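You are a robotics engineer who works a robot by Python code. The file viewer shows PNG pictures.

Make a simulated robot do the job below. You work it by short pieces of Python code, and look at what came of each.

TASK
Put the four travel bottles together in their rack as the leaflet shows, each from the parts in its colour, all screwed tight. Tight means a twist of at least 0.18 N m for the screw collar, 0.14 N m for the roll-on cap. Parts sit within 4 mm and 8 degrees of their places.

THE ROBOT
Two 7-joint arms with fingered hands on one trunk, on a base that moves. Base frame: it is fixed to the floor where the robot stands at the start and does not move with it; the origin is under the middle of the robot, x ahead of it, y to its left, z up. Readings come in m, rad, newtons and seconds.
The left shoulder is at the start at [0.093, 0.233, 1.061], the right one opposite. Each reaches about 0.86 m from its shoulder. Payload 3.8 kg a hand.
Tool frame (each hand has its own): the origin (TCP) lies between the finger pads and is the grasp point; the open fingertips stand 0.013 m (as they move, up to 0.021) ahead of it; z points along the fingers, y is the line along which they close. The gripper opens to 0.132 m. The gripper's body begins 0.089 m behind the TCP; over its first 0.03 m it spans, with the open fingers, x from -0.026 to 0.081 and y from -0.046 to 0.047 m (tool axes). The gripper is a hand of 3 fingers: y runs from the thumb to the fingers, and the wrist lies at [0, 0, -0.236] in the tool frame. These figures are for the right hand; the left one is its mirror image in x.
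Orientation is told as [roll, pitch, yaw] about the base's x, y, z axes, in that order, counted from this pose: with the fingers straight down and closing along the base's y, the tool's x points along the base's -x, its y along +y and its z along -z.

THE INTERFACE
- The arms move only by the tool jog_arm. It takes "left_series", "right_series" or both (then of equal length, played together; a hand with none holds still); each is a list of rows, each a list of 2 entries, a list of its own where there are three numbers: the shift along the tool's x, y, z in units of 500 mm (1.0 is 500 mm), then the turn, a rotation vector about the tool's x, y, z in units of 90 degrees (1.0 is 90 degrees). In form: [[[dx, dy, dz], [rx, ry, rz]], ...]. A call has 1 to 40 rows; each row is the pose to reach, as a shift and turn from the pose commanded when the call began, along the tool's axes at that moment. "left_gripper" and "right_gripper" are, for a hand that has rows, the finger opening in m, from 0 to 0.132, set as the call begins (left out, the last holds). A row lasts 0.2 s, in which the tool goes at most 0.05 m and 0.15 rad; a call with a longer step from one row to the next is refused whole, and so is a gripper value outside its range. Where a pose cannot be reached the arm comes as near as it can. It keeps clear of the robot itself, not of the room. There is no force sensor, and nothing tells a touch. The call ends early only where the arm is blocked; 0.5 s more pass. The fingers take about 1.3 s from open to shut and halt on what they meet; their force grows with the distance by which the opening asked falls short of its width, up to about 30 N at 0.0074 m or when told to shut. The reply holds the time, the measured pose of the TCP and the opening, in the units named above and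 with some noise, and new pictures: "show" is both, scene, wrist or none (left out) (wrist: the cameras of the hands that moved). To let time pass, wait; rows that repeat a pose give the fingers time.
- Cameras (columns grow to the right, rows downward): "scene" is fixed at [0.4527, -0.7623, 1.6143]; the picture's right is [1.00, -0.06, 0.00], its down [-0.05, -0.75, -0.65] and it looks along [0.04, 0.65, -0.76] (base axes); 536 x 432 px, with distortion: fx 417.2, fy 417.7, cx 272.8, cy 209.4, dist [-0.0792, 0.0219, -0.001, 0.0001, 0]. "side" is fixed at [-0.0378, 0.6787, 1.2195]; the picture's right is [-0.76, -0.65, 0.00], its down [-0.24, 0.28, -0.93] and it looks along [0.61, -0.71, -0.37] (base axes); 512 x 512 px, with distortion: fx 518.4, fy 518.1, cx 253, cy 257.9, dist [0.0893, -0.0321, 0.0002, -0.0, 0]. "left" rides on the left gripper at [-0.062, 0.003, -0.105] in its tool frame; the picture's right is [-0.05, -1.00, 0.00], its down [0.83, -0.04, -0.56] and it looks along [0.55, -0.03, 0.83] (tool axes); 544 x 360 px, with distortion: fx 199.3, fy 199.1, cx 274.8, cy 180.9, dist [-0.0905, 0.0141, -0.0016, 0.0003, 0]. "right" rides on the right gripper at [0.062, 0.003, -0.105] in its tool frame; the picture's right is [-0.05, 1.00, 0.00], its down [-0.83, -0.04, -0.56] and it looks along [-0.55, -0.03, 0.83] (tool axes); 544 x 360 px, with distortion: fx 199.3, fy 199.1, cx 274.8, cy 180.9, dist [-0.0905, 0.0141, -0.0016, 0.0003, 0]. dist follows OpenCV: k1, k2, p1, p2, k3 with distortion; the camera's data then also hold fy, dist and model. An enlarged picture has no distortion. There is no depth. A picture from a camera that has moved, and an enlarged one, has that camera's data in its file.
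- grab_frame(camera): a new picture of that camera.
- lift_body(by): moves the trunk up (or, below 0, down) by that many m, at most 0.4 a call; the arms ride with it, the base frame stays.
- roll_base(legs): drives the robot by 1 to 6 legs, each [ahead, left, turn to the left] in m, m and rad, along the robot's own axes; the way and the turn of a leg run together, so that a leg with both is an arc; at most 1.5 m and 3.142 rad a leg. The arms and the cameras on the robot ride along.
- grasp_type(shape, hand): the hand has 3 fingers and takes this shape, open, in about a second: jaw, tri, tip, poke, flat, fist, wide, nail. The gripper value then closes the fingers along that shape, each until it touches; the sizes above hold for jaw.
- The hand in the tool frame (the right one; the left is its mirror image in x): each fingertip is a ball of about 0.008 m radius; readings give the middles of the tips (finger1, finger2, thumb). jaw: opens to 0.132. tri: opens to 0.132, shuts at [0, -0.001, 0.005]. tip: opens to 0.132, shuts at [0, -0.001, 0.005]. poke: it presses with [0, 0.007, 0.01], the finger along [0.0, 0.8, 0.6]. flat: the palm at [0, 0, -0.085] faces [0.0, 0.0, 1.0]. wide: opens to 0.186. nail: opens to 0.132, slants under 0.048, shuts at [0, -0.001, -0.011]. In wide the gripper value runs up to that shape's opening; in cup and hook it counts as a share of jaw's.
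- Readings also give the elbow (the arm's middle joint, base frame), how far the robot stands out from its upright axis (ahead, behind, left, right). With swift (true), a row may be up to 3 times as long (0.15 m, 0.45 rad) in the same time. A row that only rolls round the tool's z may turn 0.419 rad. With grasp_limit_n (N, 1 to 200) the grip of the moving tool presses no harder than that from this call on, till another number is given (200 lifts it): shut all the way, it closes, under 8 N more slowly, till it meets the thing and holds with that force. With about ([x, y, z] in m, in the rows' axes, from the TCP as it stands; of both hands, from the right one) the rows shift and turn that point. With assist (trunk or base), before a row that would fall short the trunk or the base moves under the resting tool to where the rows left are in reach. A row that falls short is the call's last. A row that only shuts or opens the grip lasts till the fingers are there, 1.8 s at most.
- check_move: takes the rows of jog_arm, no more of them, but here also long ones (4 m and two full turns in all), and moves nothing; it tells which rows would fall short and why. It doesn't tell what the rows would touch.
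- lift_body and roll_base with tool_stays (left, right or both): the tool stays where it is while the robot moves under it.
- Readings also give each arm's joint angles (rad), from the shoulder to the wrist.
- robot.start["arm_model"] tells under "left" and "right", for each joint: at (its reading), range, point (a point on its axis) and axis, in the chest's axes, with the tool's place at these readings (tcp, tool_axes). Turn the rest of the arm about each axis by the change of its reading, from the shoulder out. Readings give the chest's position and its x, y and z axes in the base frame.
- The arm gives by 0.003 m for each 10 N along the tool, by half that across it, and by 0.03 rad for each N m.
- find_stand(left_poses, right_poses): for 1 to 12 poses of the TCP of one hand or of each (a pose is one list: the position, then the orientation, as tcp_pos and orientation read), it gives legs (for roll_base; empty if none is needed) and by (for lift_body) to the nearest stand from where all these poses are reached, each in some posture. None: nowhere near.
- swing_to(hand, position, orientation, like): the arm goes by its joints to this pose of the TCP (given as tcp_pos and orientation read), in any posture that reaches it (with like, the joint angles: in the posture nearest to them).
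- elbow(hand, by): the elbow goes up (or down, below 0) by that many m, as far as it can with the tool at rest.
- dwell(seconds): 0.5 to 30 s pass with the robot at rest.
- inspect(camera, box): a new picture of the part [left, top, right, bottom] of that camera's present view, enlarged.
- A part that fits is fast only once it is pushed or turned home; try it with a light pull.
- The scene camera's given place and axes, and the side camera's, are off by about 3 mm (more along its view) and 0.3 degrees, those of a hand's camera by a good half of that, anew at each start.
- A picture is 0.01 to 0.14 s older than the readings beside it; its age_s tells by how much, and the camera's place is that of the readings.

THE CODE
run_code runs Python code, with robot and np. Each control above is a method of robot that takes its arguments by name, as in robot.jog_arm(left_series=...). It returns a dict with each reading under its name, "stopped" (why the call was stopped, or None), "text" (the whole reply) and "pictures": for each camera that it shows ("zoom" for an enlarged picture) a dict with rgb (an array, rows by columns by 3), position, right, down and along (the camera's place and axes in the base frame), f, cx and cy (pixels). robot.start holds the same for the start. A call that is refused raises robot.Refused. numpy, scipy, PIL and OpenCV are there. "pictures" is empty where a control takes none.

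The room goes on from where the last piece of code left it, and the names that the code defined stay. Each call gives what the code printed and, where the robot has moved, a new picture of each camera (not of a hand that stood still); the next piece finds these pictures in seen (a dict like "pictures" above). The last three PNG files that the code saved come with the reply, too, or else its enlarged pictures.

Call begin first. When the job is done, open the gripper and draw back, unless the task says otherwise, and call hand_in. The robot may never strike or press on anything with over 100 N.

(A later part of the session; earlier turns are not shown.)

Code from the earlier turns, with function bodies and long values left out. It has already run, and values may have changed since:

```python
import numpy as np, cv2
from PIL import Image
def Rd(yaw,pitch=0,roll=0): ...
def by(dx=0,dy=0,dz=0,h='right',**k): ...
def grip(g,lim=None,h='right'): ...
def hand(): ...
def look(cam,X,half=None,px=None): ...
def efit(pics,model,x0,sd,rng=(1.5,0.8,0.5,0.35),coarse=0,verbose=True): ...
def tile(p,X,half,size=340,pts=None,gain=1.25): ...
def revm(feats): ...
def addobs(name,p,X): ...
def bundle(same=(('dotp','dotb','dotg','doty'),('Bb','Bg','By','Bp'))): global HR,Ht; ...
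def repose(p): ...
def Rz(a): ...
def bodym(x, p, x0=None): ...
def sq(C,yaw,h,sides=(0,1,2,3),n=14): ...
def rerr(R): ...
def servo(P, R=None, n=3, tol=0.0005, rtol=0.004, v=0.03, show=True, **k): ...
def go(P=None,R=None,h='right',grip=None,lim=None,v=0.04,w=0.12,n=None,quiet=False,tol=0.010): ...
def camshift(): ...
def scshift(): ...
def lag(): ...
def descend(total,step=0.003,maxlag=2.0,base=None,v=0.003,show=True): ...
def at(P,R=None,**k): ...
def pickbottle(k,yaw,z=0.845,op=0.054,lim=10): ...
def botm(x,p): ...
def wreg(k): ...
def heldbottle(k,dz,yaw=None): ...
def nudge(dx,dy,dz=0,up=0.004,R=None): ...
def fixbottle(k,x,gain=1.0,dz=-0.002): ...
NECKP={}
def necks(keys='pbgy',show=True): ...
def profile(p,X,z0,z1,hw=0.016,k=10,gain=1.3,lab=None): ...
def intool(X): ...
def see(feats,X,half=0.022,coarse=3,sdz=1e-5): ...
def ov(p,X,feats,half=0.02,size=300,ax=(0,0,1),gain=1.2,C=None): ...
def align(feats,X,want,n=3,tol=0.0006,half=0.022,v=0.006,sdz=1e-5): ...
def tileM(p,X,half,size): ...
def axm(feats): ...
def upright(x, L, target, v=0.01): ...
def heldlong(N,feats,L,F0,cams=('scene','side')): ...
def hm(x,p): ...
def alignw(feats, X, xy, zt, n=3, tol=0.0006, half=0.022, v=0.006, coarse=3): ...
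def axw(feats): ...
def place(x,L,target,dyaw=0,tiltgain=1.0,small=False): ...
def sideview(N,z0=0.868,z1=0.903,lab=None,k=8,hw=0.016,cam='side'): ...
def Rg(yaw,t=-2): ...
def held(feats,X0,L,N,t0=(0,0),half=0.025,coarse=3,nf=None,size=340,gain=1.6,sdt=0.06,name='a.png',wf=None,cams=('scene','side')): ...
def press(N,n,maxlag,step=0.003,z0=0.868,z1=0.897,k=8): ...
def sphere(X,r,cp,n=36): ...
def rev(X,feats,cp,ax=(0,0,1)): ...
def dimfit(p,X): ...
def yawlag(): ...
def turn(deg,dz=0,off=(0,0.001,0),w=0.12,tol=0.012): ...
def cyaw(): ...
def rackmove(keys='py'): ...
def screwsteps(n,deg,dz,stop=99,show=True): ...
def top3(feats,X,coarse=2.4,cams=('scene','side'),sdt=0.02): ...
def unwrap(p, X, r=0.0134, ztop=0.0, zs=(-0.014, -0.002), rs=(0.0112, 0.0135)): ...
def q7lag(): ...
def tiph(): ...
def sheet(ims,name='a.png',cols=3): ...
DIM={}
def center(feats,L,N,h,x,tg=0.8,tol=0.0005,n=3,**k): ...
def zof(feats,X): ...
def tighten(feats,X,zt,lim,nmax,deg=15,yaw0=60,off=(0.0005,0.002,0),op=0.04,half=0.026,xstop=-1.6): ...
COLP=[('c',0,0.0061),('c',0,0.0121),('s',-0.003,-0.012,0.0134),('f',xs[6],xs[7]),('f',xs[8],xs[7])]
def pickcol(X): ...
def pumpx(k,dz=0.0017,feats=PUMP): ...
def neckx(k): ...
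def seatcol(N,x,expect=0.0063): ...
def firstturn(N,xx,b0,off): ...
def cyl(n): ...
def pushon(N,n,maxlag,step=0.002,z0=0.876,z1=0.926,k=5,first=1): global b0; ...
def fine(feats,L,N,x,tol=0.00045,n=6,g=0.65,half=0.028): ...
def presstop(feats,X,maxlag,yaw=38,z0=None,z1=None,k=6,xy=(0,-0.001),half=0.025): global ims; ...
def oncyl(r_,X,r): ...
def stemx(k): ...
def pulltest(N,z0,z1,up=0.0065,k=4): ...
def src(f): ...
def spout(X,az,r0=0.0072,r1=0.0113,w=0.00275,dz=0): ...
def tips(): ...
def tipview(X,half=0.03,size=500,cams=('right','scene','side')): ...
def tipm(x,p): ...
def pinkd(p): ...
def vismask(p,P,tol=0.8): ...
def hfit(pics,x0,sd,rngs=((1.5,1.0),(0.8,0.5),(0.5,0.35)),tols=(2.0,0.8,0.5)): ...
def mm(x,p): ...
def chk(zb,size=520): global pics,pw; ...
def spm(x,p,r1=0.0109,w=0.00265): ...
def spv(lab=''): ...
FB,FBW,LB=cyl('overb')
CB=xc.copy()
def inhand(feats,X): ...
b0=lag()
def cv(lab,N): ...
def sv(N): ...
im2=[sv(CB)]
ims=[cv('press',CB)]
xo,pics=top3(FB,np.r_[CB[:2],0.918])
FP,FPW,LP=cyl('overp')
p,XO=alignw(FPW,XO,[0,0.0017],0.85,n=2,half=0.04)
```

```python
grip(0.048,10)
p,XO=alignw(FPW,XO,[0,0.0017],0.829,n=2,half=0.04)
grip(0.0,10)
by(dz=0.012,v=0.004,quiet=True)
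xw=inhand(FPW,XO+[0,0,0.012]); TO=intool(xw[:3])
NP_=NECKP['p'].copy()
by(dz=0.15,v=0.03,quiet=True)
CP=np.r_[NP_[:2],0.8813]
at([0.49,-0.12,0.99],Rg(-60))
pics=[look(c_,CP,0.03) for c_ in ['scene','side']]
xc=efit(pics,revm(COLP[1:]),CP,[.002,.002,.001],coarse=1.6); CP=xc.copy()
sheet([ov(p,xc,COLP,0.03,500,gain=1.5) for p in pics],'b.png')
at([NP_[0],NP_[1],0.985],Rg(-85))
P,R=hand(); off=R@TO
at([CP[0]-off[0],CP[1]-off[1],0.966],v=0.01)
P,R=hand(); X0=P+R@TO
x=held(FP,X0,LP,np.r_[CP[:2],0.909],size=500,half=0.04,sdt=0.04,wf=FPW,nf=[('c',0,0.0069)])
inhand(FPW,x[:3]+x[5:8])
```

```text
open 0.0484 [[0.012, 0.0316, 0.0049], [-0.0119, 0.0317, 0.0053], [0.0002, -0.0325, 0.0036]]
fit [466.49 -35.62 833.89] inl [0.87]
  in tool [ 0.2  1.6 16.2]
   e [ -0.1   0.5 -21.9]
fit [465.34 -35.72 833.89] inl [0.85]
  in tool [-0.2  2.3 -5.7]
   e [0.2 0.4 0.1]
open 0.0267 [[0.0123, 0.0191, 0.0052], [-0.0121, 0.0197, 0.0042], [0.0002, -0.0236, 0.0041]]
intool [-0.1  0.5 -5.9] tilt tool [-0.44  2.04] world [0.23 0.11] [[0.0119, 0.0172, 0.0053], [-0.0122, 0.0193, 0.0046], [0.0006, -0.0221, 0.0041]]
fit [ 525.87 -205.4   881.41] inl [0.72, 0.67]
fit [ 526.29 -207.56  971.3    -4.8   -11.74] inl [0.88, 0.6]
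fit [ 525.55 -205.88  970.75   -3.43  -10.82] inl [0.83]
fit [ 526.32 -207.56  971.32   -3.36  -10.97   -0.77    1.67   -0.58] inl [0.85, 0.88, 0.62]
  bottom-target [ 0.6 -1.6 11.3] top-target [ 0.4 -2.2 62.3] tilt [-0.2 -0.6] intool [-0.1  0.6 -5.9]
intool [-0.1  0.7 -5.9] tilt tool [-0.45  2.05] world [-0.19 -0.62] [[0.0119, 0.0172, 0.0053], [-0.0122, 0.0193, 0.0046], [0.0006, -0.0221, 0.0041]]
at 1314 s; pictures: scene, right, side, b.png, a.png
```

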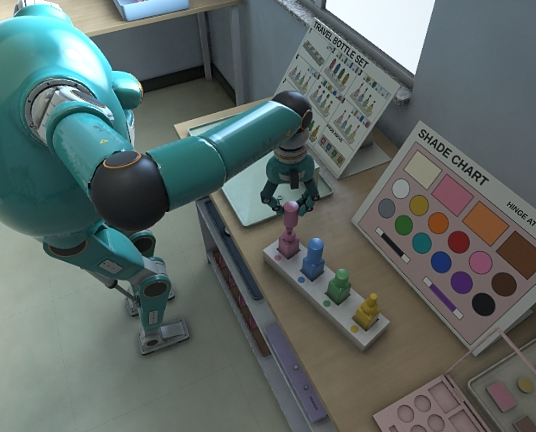

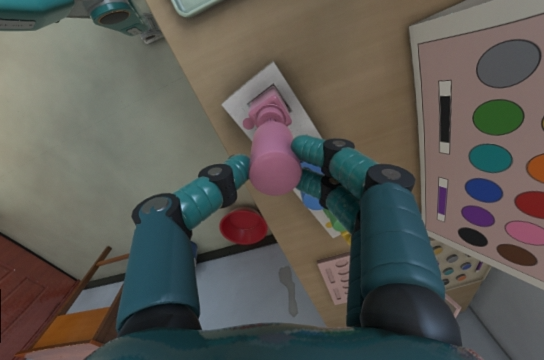

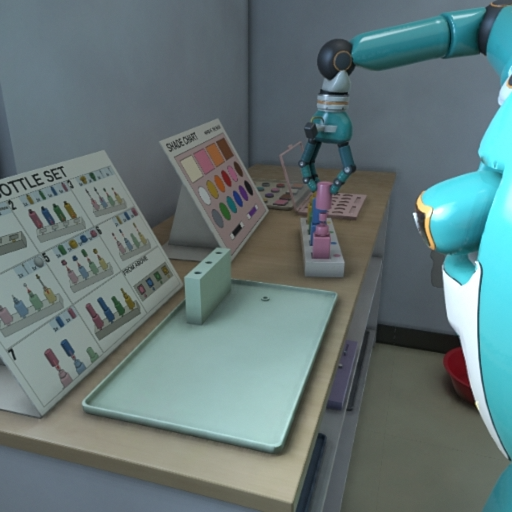

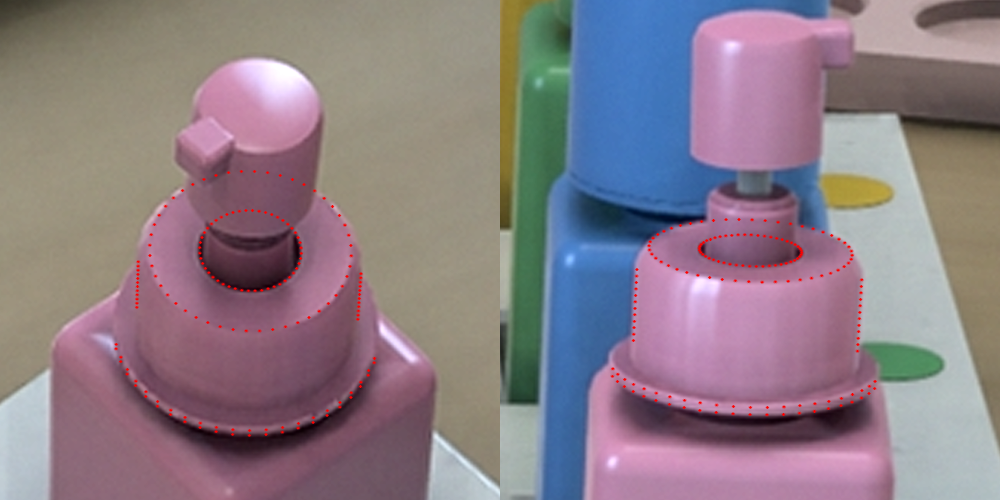

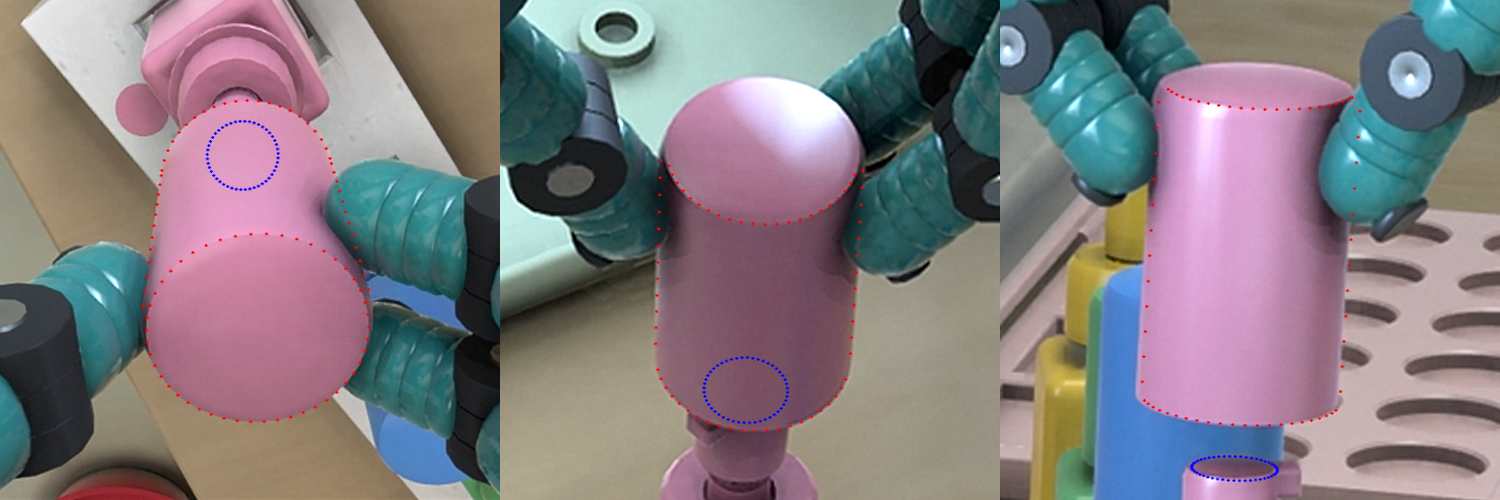

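```python
FP,FPW,LP=FB,FBW,LB
x=held(FP,x[:3],LP,np.r_[CP[:2],0.909],size=500,half=0.04,sdt=0.02,wf=FPW,nf=[('c',0,0.0069)])
e=CP[:2]-(x[:2]-x[3:5]*LP)
by(e[0]*0.75,e[1]*0.75,0,quiet=True); by(dz=0.9135-(x[2]-LP),v=0.003,quiet=True)
x=held(FP,np.r_[CP[:2],0.9135+LP],LP,np.r_[CP[:2],0.909],size=500,half=0.04,sdt=0.02,wf=FPW,nf=[('c',0,0.0069)])
```

```text
fit [ 526.29 -207.4   971.35   -3.12  -13.32] inl [0.93, 0.63]
fit [ 525.63 -206.63  969.59   -3.77  -14.34] inl [0.86]
fit [ 526.28 -207.4   971.35   -3.73  -14.07   -0.66    0.79   -1.75] inl [0.86, 0.93, 0.62]
  bottom-target [ 0.6 -1.3 11.3] top-target [ 0.4 -2.  62.4] tilt [-0.2 -0.8] intool [-0.9  0.6 -4.8]
fit [ 525.13 -204.66  964.28   -5.23  -17.46] inl [0.76, 0.81]
fit [ 523.84 -204.4   962.68   -1.62  -14.83] inl [0.88]
fit [ 525.16 -204.65  964.28   -2.04  -14.98   -1.33    0.25   -1.62] inl [0.88, 0.76, 0.74]
  bottom-target [-0.6  1.5  4.2] top-target [-0.7  0.7 55.3] tilt [-0.1 -0.9] intool [-0.9  0.6 -4.7]
at 1316 s; pictures: scene, right, side, a.png
```

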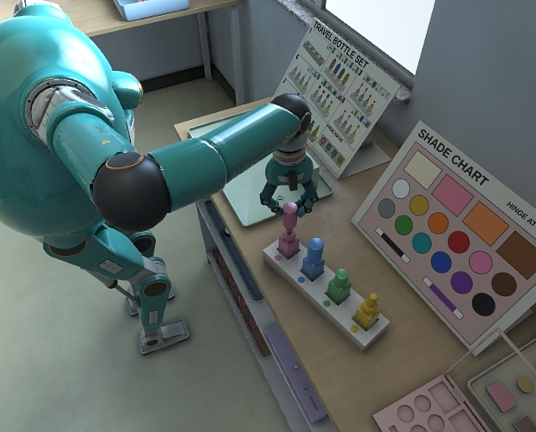

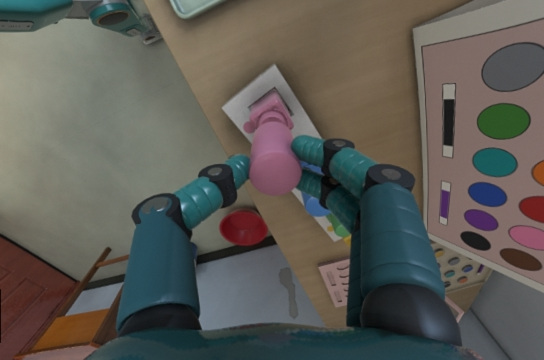

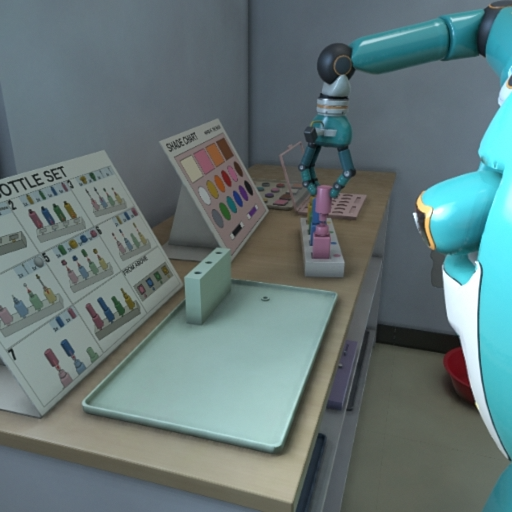

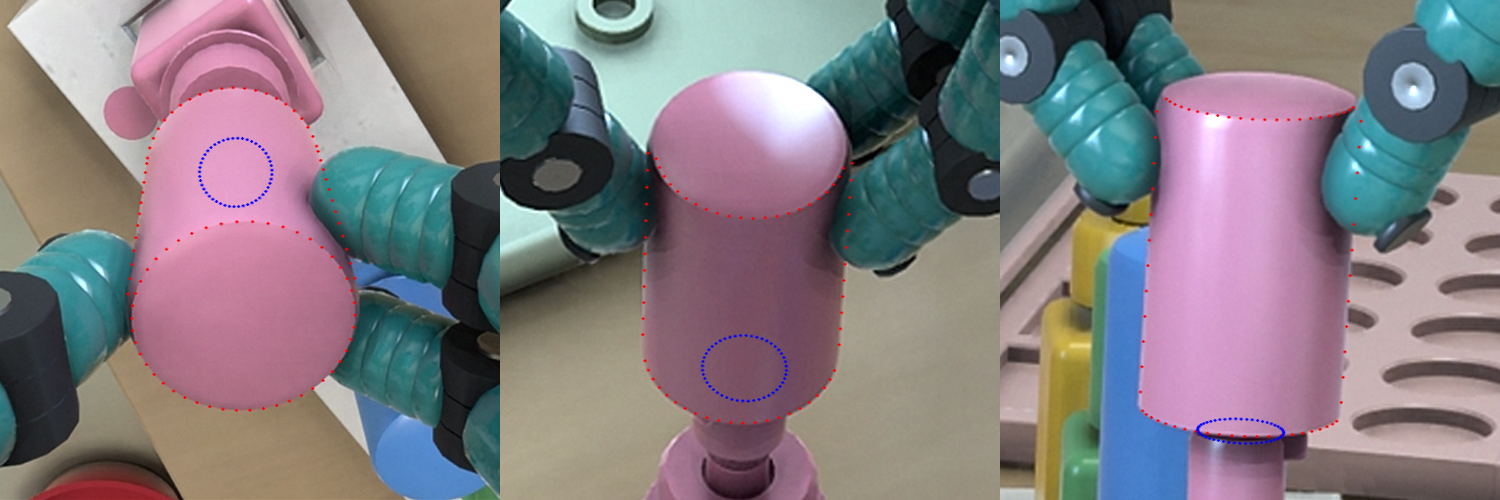

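```python
xx,bot=fine(FP,LP,CP,x[:5],tol=0.0007,half=0.04,g=0.5)
b0=lag()
by(dz=-0.010,v=0.002,quiet=True); print(lag()-b0)
x=held(FP,xx[:3]-[0,0,0.010],LP,CP,size=500,half=0.04,sdt=0.02,wf=FPW,nf=[('c',0,0.0134)])
if np.linalg.norm(CP[:2]-(x[:2]-x[3:5]*LP))<0.0018 and x[2]<0.957:
    by(dz=0.8855-(x[2]-LP),v=0.003,quiet=True); print(lag()-b0)
    x=held(FP,np.r_[x[:2],0.8855+LP],LP,CP,size=500,half=0.04,sdt=0.02,wf=FPW,nf=[('c',0,0.0134)])
```

```text
bottom [-0.11  0.63 31.48]
[0.5687 0.5501 0.7881]
fit [ 526.35 -205.04  954.91   -5.64  -15.39] inl [0.91, 0.76]
fit [ 525.28 -204.52  953.48   -2.05  -14.53] inl [0.82]
fit [ 526.41 -205.03  954.9    -2.84  -14.53   -1.15    0.51   -1.44] inl [0.84, 0.88, 0.81]
  bottom-target [ 0.7  1.1 22.4] top-target [ 0.5  0.4 73.5] tilt [-0.2 -0.8] intool [-0.9  0.6 -4.8]
[0.6536 0.2075 0.5005]
fit [ 526.35 -205.1   936.17   -7.82  -17.54] inl [0.82, 0.84]
fit [ 525.36 -204.98  934.58   -3.75  -15.15] inl [0.85]
fit [ 526.45 -205.07  936.16   -4.71  -16.36   -1.11    0.04   -1.62] inl [0.85, 0.82, 0.85]
  bottom-target [0.8 1.2 3.7] top-target [ 0.6  0.3 54.7] tilt [-0.3 -0.9] intool [-0.9  0.6 -4.7]
at 1320 s; pictures: scene, right, side, a.png
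```

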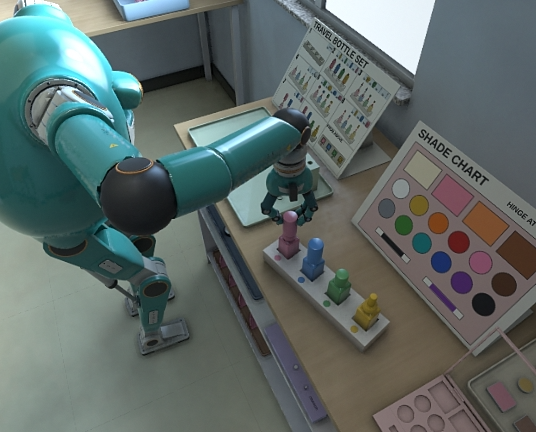

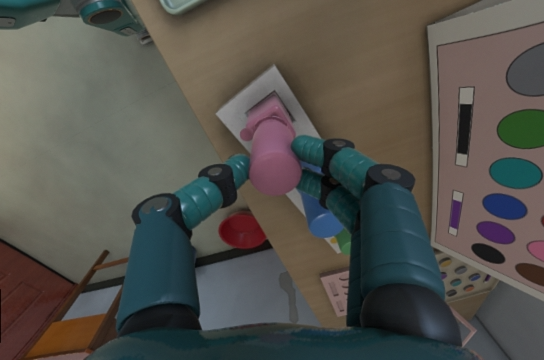

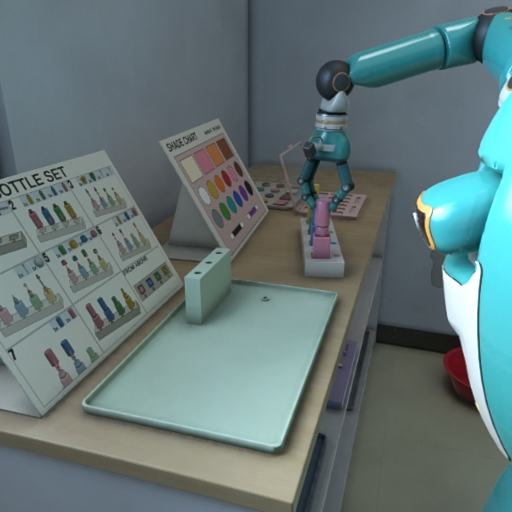

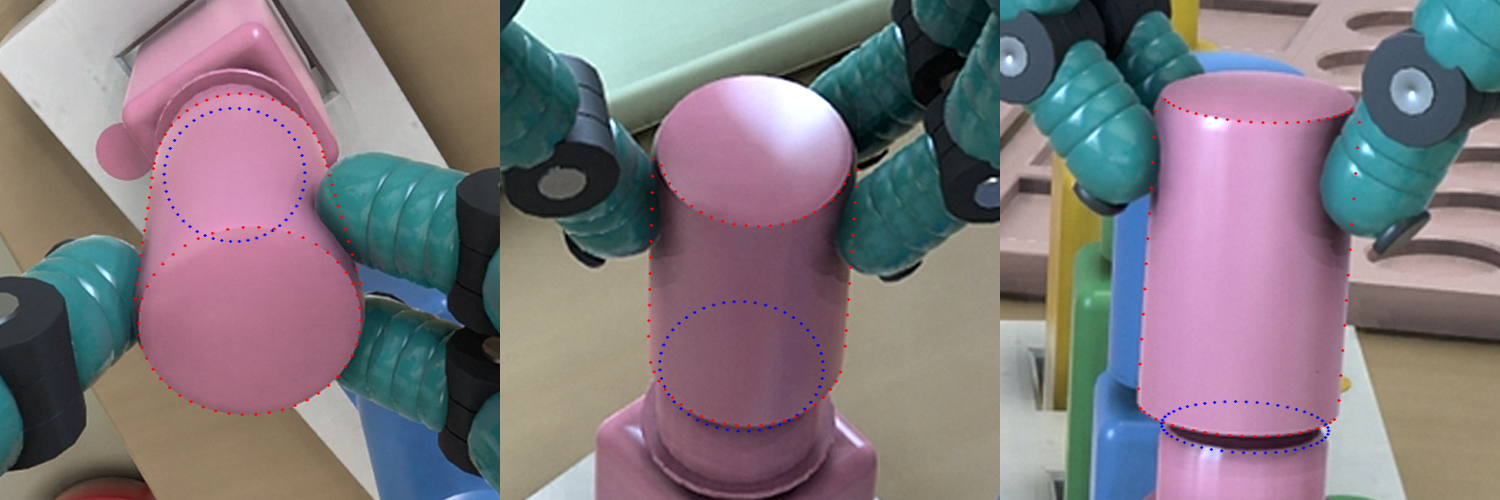

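```python
xx,bot=fine(FP,LP,CP,x[:5],tol=0.0005,half=0.04,g=0.55)
assert np.linalg.norm((bot-CP)[:2])<0.0008
b0=lag(); ims=[]
for i in range(12):
    by(dz=-0.002,v=0.001,quiet=True,tol=0.025); l=lag()-b0; print((i+1)*2,l.round(1),end=' ')
    ims.append(sideview(CP,0.855,0.94,lab='%d %.1f'%((i+1)*2,l[2]),k=4,hw=0.025))
    if l[2]>4: break
sheet(ims[-7:],'b.png',cols=7)
p=look('scene',CP,0.04); sheet([tile(p,CP,0.04,500,None,1.5)])
```

```text
bottom [ 0.36 -0.05  3.06]
2 [0.5 0.2 0.9] 4 [-0.1  0.1  0.8] 6 [1.  0.5 0.3] 8 [ 0.2 -0.1  0.9] 10 [ 0.3 -0.   1.5] 12 [1.1 0.  1.1] 14 [ 1.1 -0.2  1. ] 16 [1.7 0.3 1.2] 18 [0.8 0.8 1. ] 20 [1.  1.1 2.8] 22 [2.  0.2 4.3]
at 1333 s; pictures: scene, right, side, b.png, a.png
```

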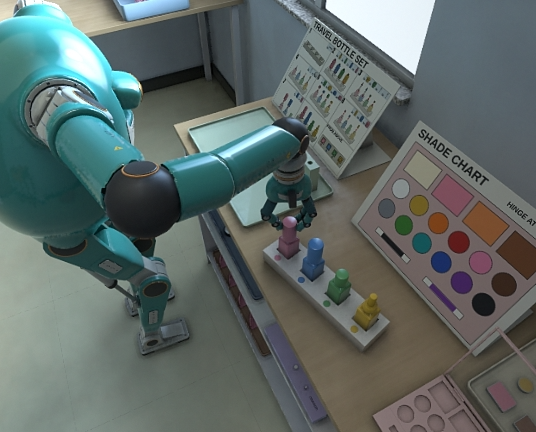

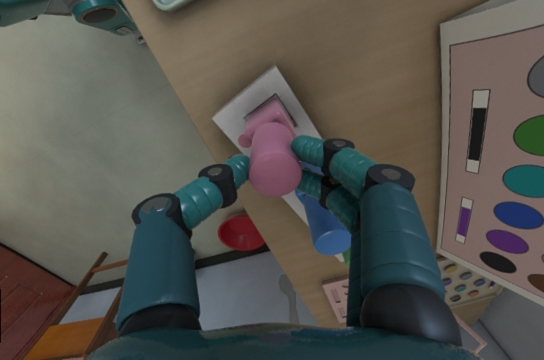

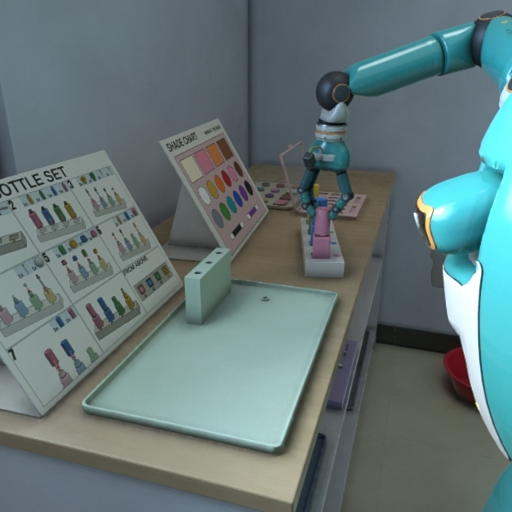

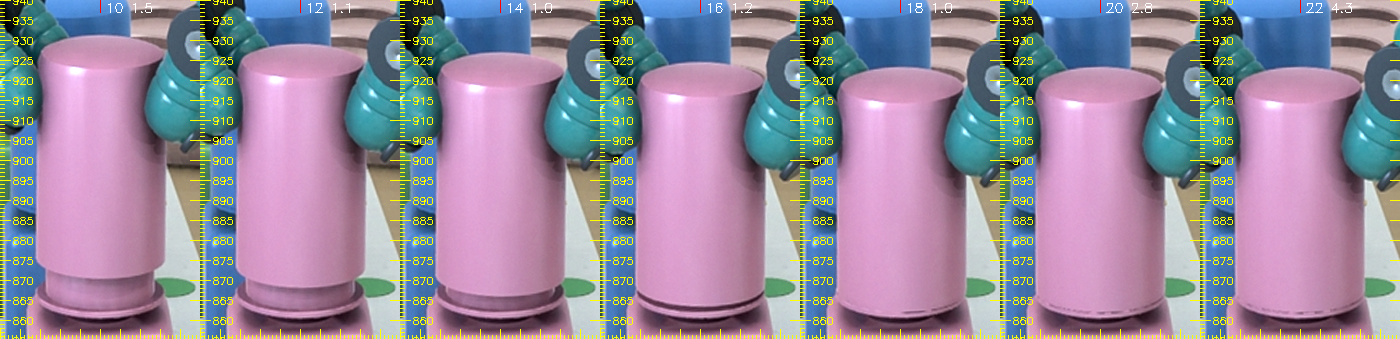

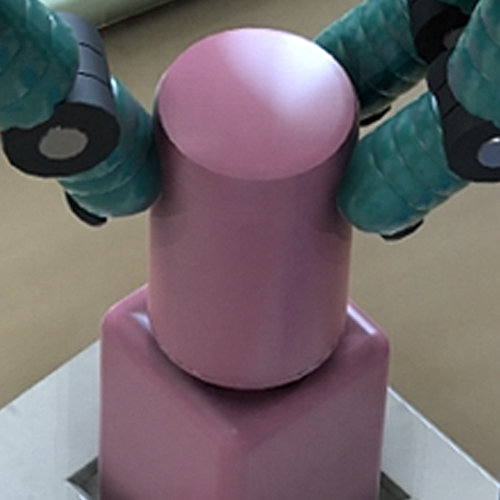

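```python
grip(0.0,20)
by(dz=-0.002,v=0.001,quiet=True,tol=0.02); print(lag()-b0); ims=[cv('press',CP)]
by(dz=0.0095,v=0.001,quiet=True,tol=0.02); print(lag()-b0); ims.append(cv('pull',CP))
by(dz=-0.008,v=0.001,quiet=True,tol=0.02); print(lag()-b0); ims.append(cv('back',CP))
by(dz=0.0035,v=0.001,quiet=True,tol=0.02); print(lag()-b0)
grip(0.05,10)
by(dz=0.06,v=0.012,quiet=True); ims.append(cv('free',CP))
xo,pics=top3(FB,np.r_[CP[:2],0.918]); 
sheet(ims,'b.png',cols=4); sheet([tile(p,xo[:3]-[0,0,0.025],0.04,425,axm(FB)(xo,p)[0],1.5) for p in pics])
```

```text
open 0.0247 [[0.0129, 0.0177, 0.0042], [-0.012, 0.0186, 0.0052], [0.0008, -0.0212, 0.0035]]
[0.9332 0.0693 5.7969]
[ 0.909 -0.592  0.28 ]
[0.8408 0.0412 5.0321]
[ 0.3625 -1.4878  2.1782]
open 0.05 [[0.013, 0.0326, 0.0042], [-0.0117, 0.0326, 0.0056], [0.0004, -0.0343, 0.0036]]
fit [ 526.07 -203.73  917.24   -1.75   18.55] inl [0.96, 0.71]
at 1344 s; pictures: scene, right, side, b.png, a.png
```

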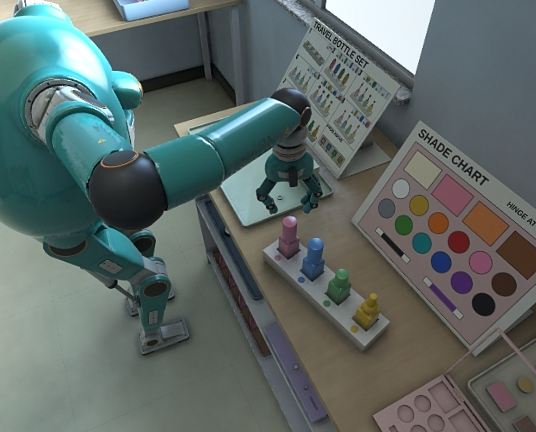

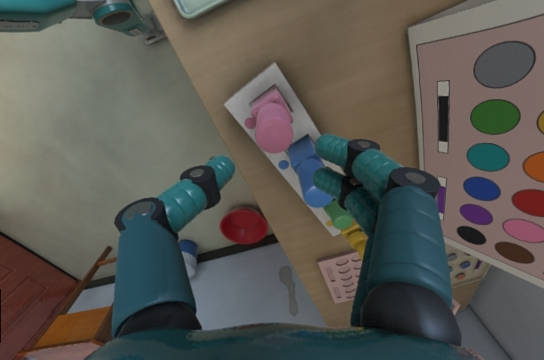

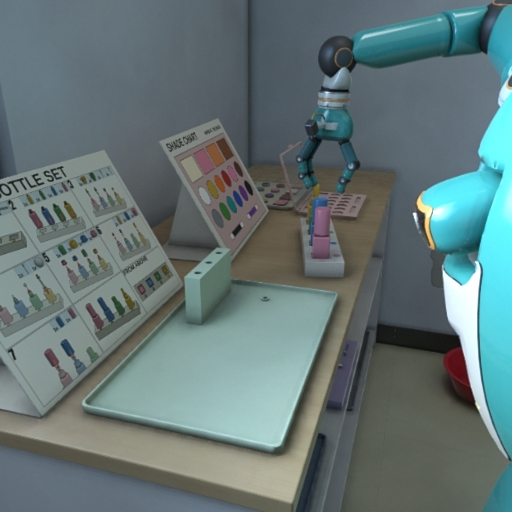

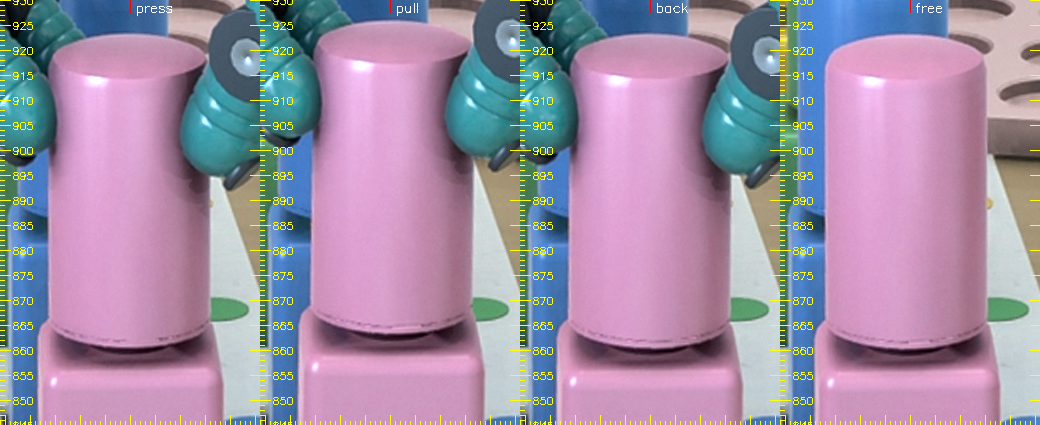

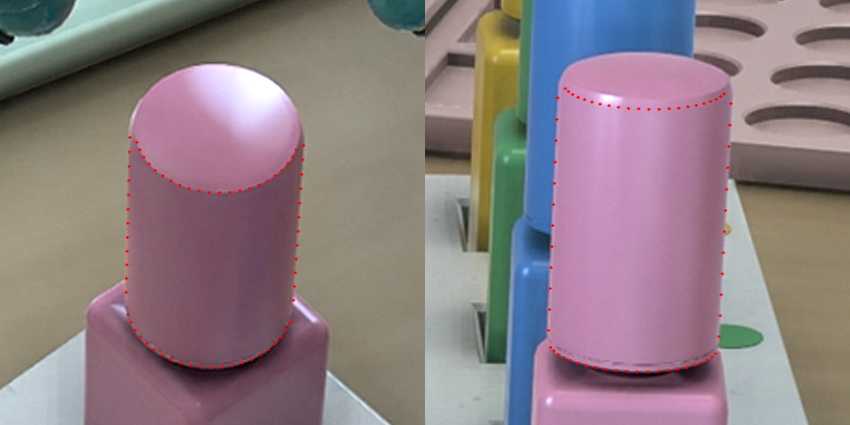

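```python
by(dz=0.04,v=0.02,quiet=True)
at([0.50,-0.25,1.02],Rd(-20),grip=0.08)
at([0.50,-0.36,1.02],Rd(38))
M=(NECKP['b']+NECKP['g'])/2-[0,0,0.02]
pw=look('right',M,0.14)
at([0.38,-0.30,1.05],Rd(38))
robot.dwell(seconds=2)
ps=look('scene',M,0.14)
sheet([tile(ps,M,0.15,800,None,1.35),tile(pw,M,0.16,800,None,1.35)],'a.png')
pl=robot.inspect(camera='side',box=[0,140,200,420])['pictures']['zoom']; pl2=robot.inspect(camera='scene',box=[265,10,425,185])['pictures']['zoom']
Image.fromarray(pl['rgb']).save('b.png'); Image.fromarray(pl2['rgb']).save('c.png')
```

```text
at 1354 s; pictures: scene, right, side, a.png, b.png, c.png
```

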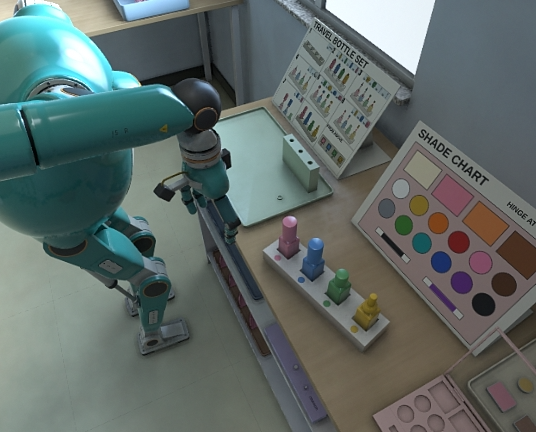

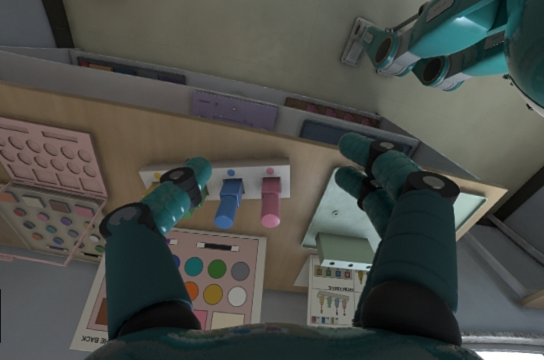

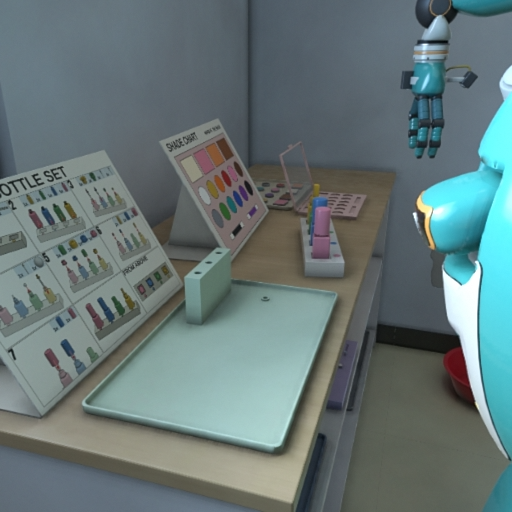

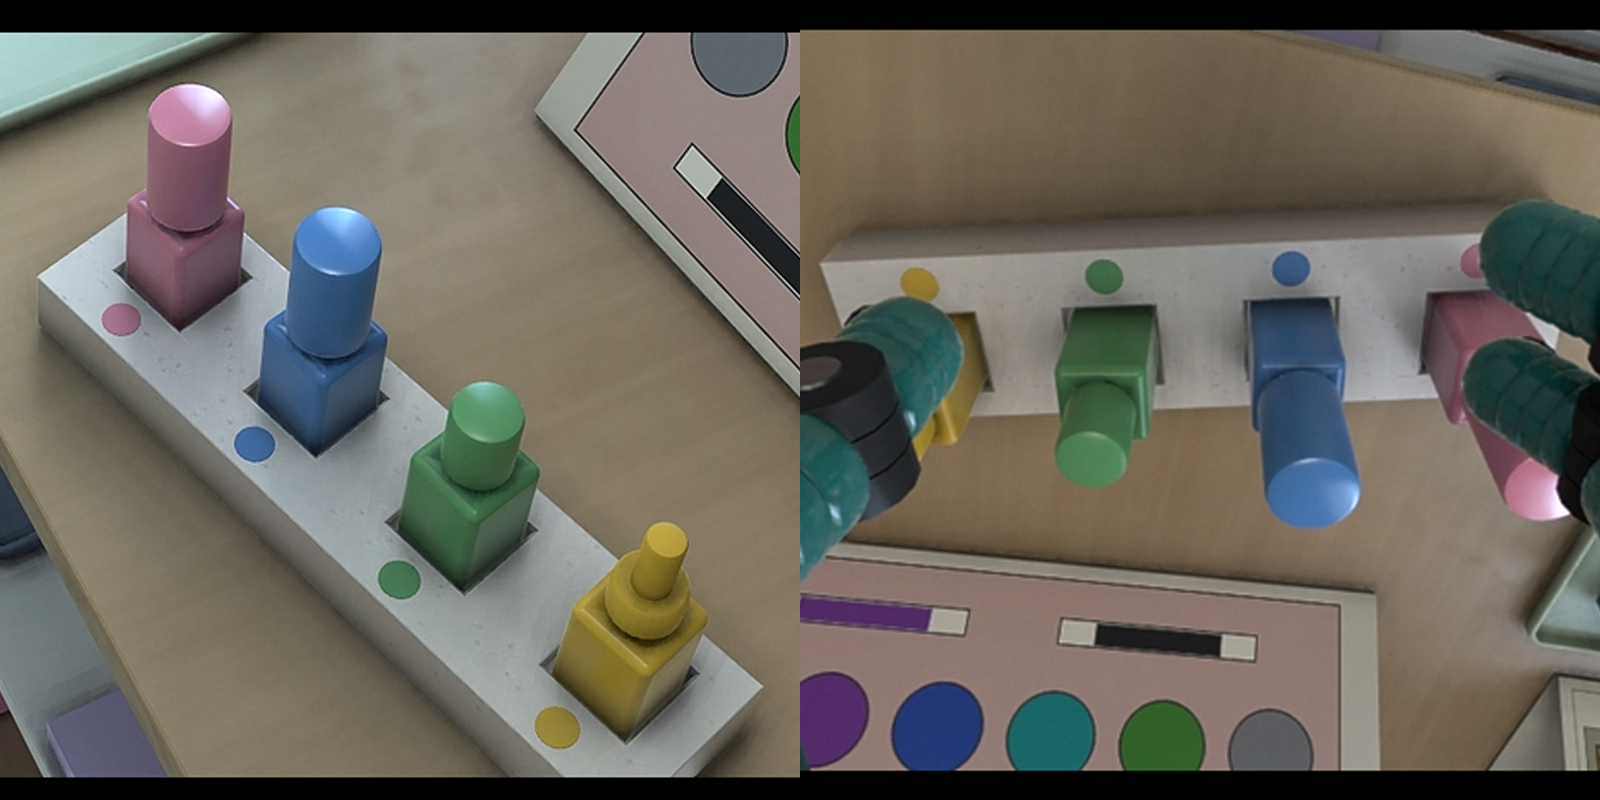

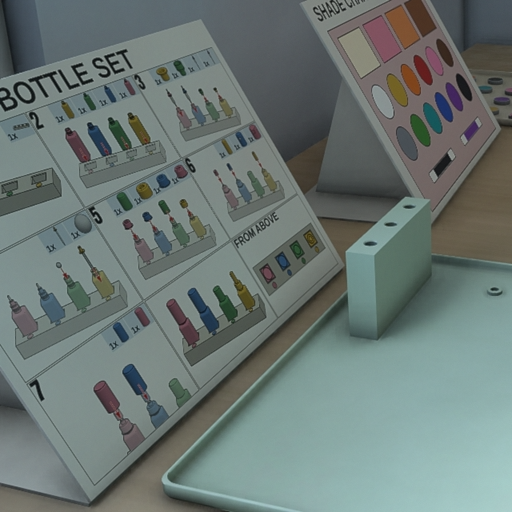

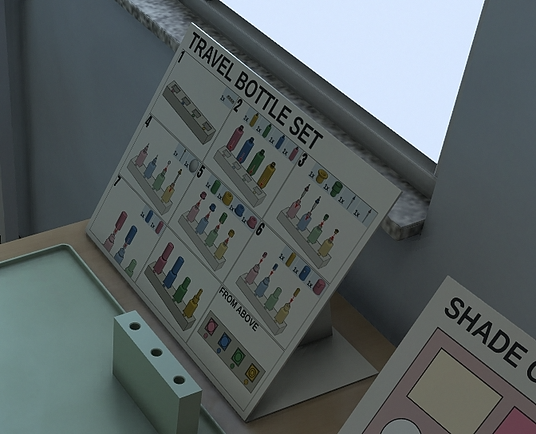

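Request:
hand_in()

```text
Handed in.
```

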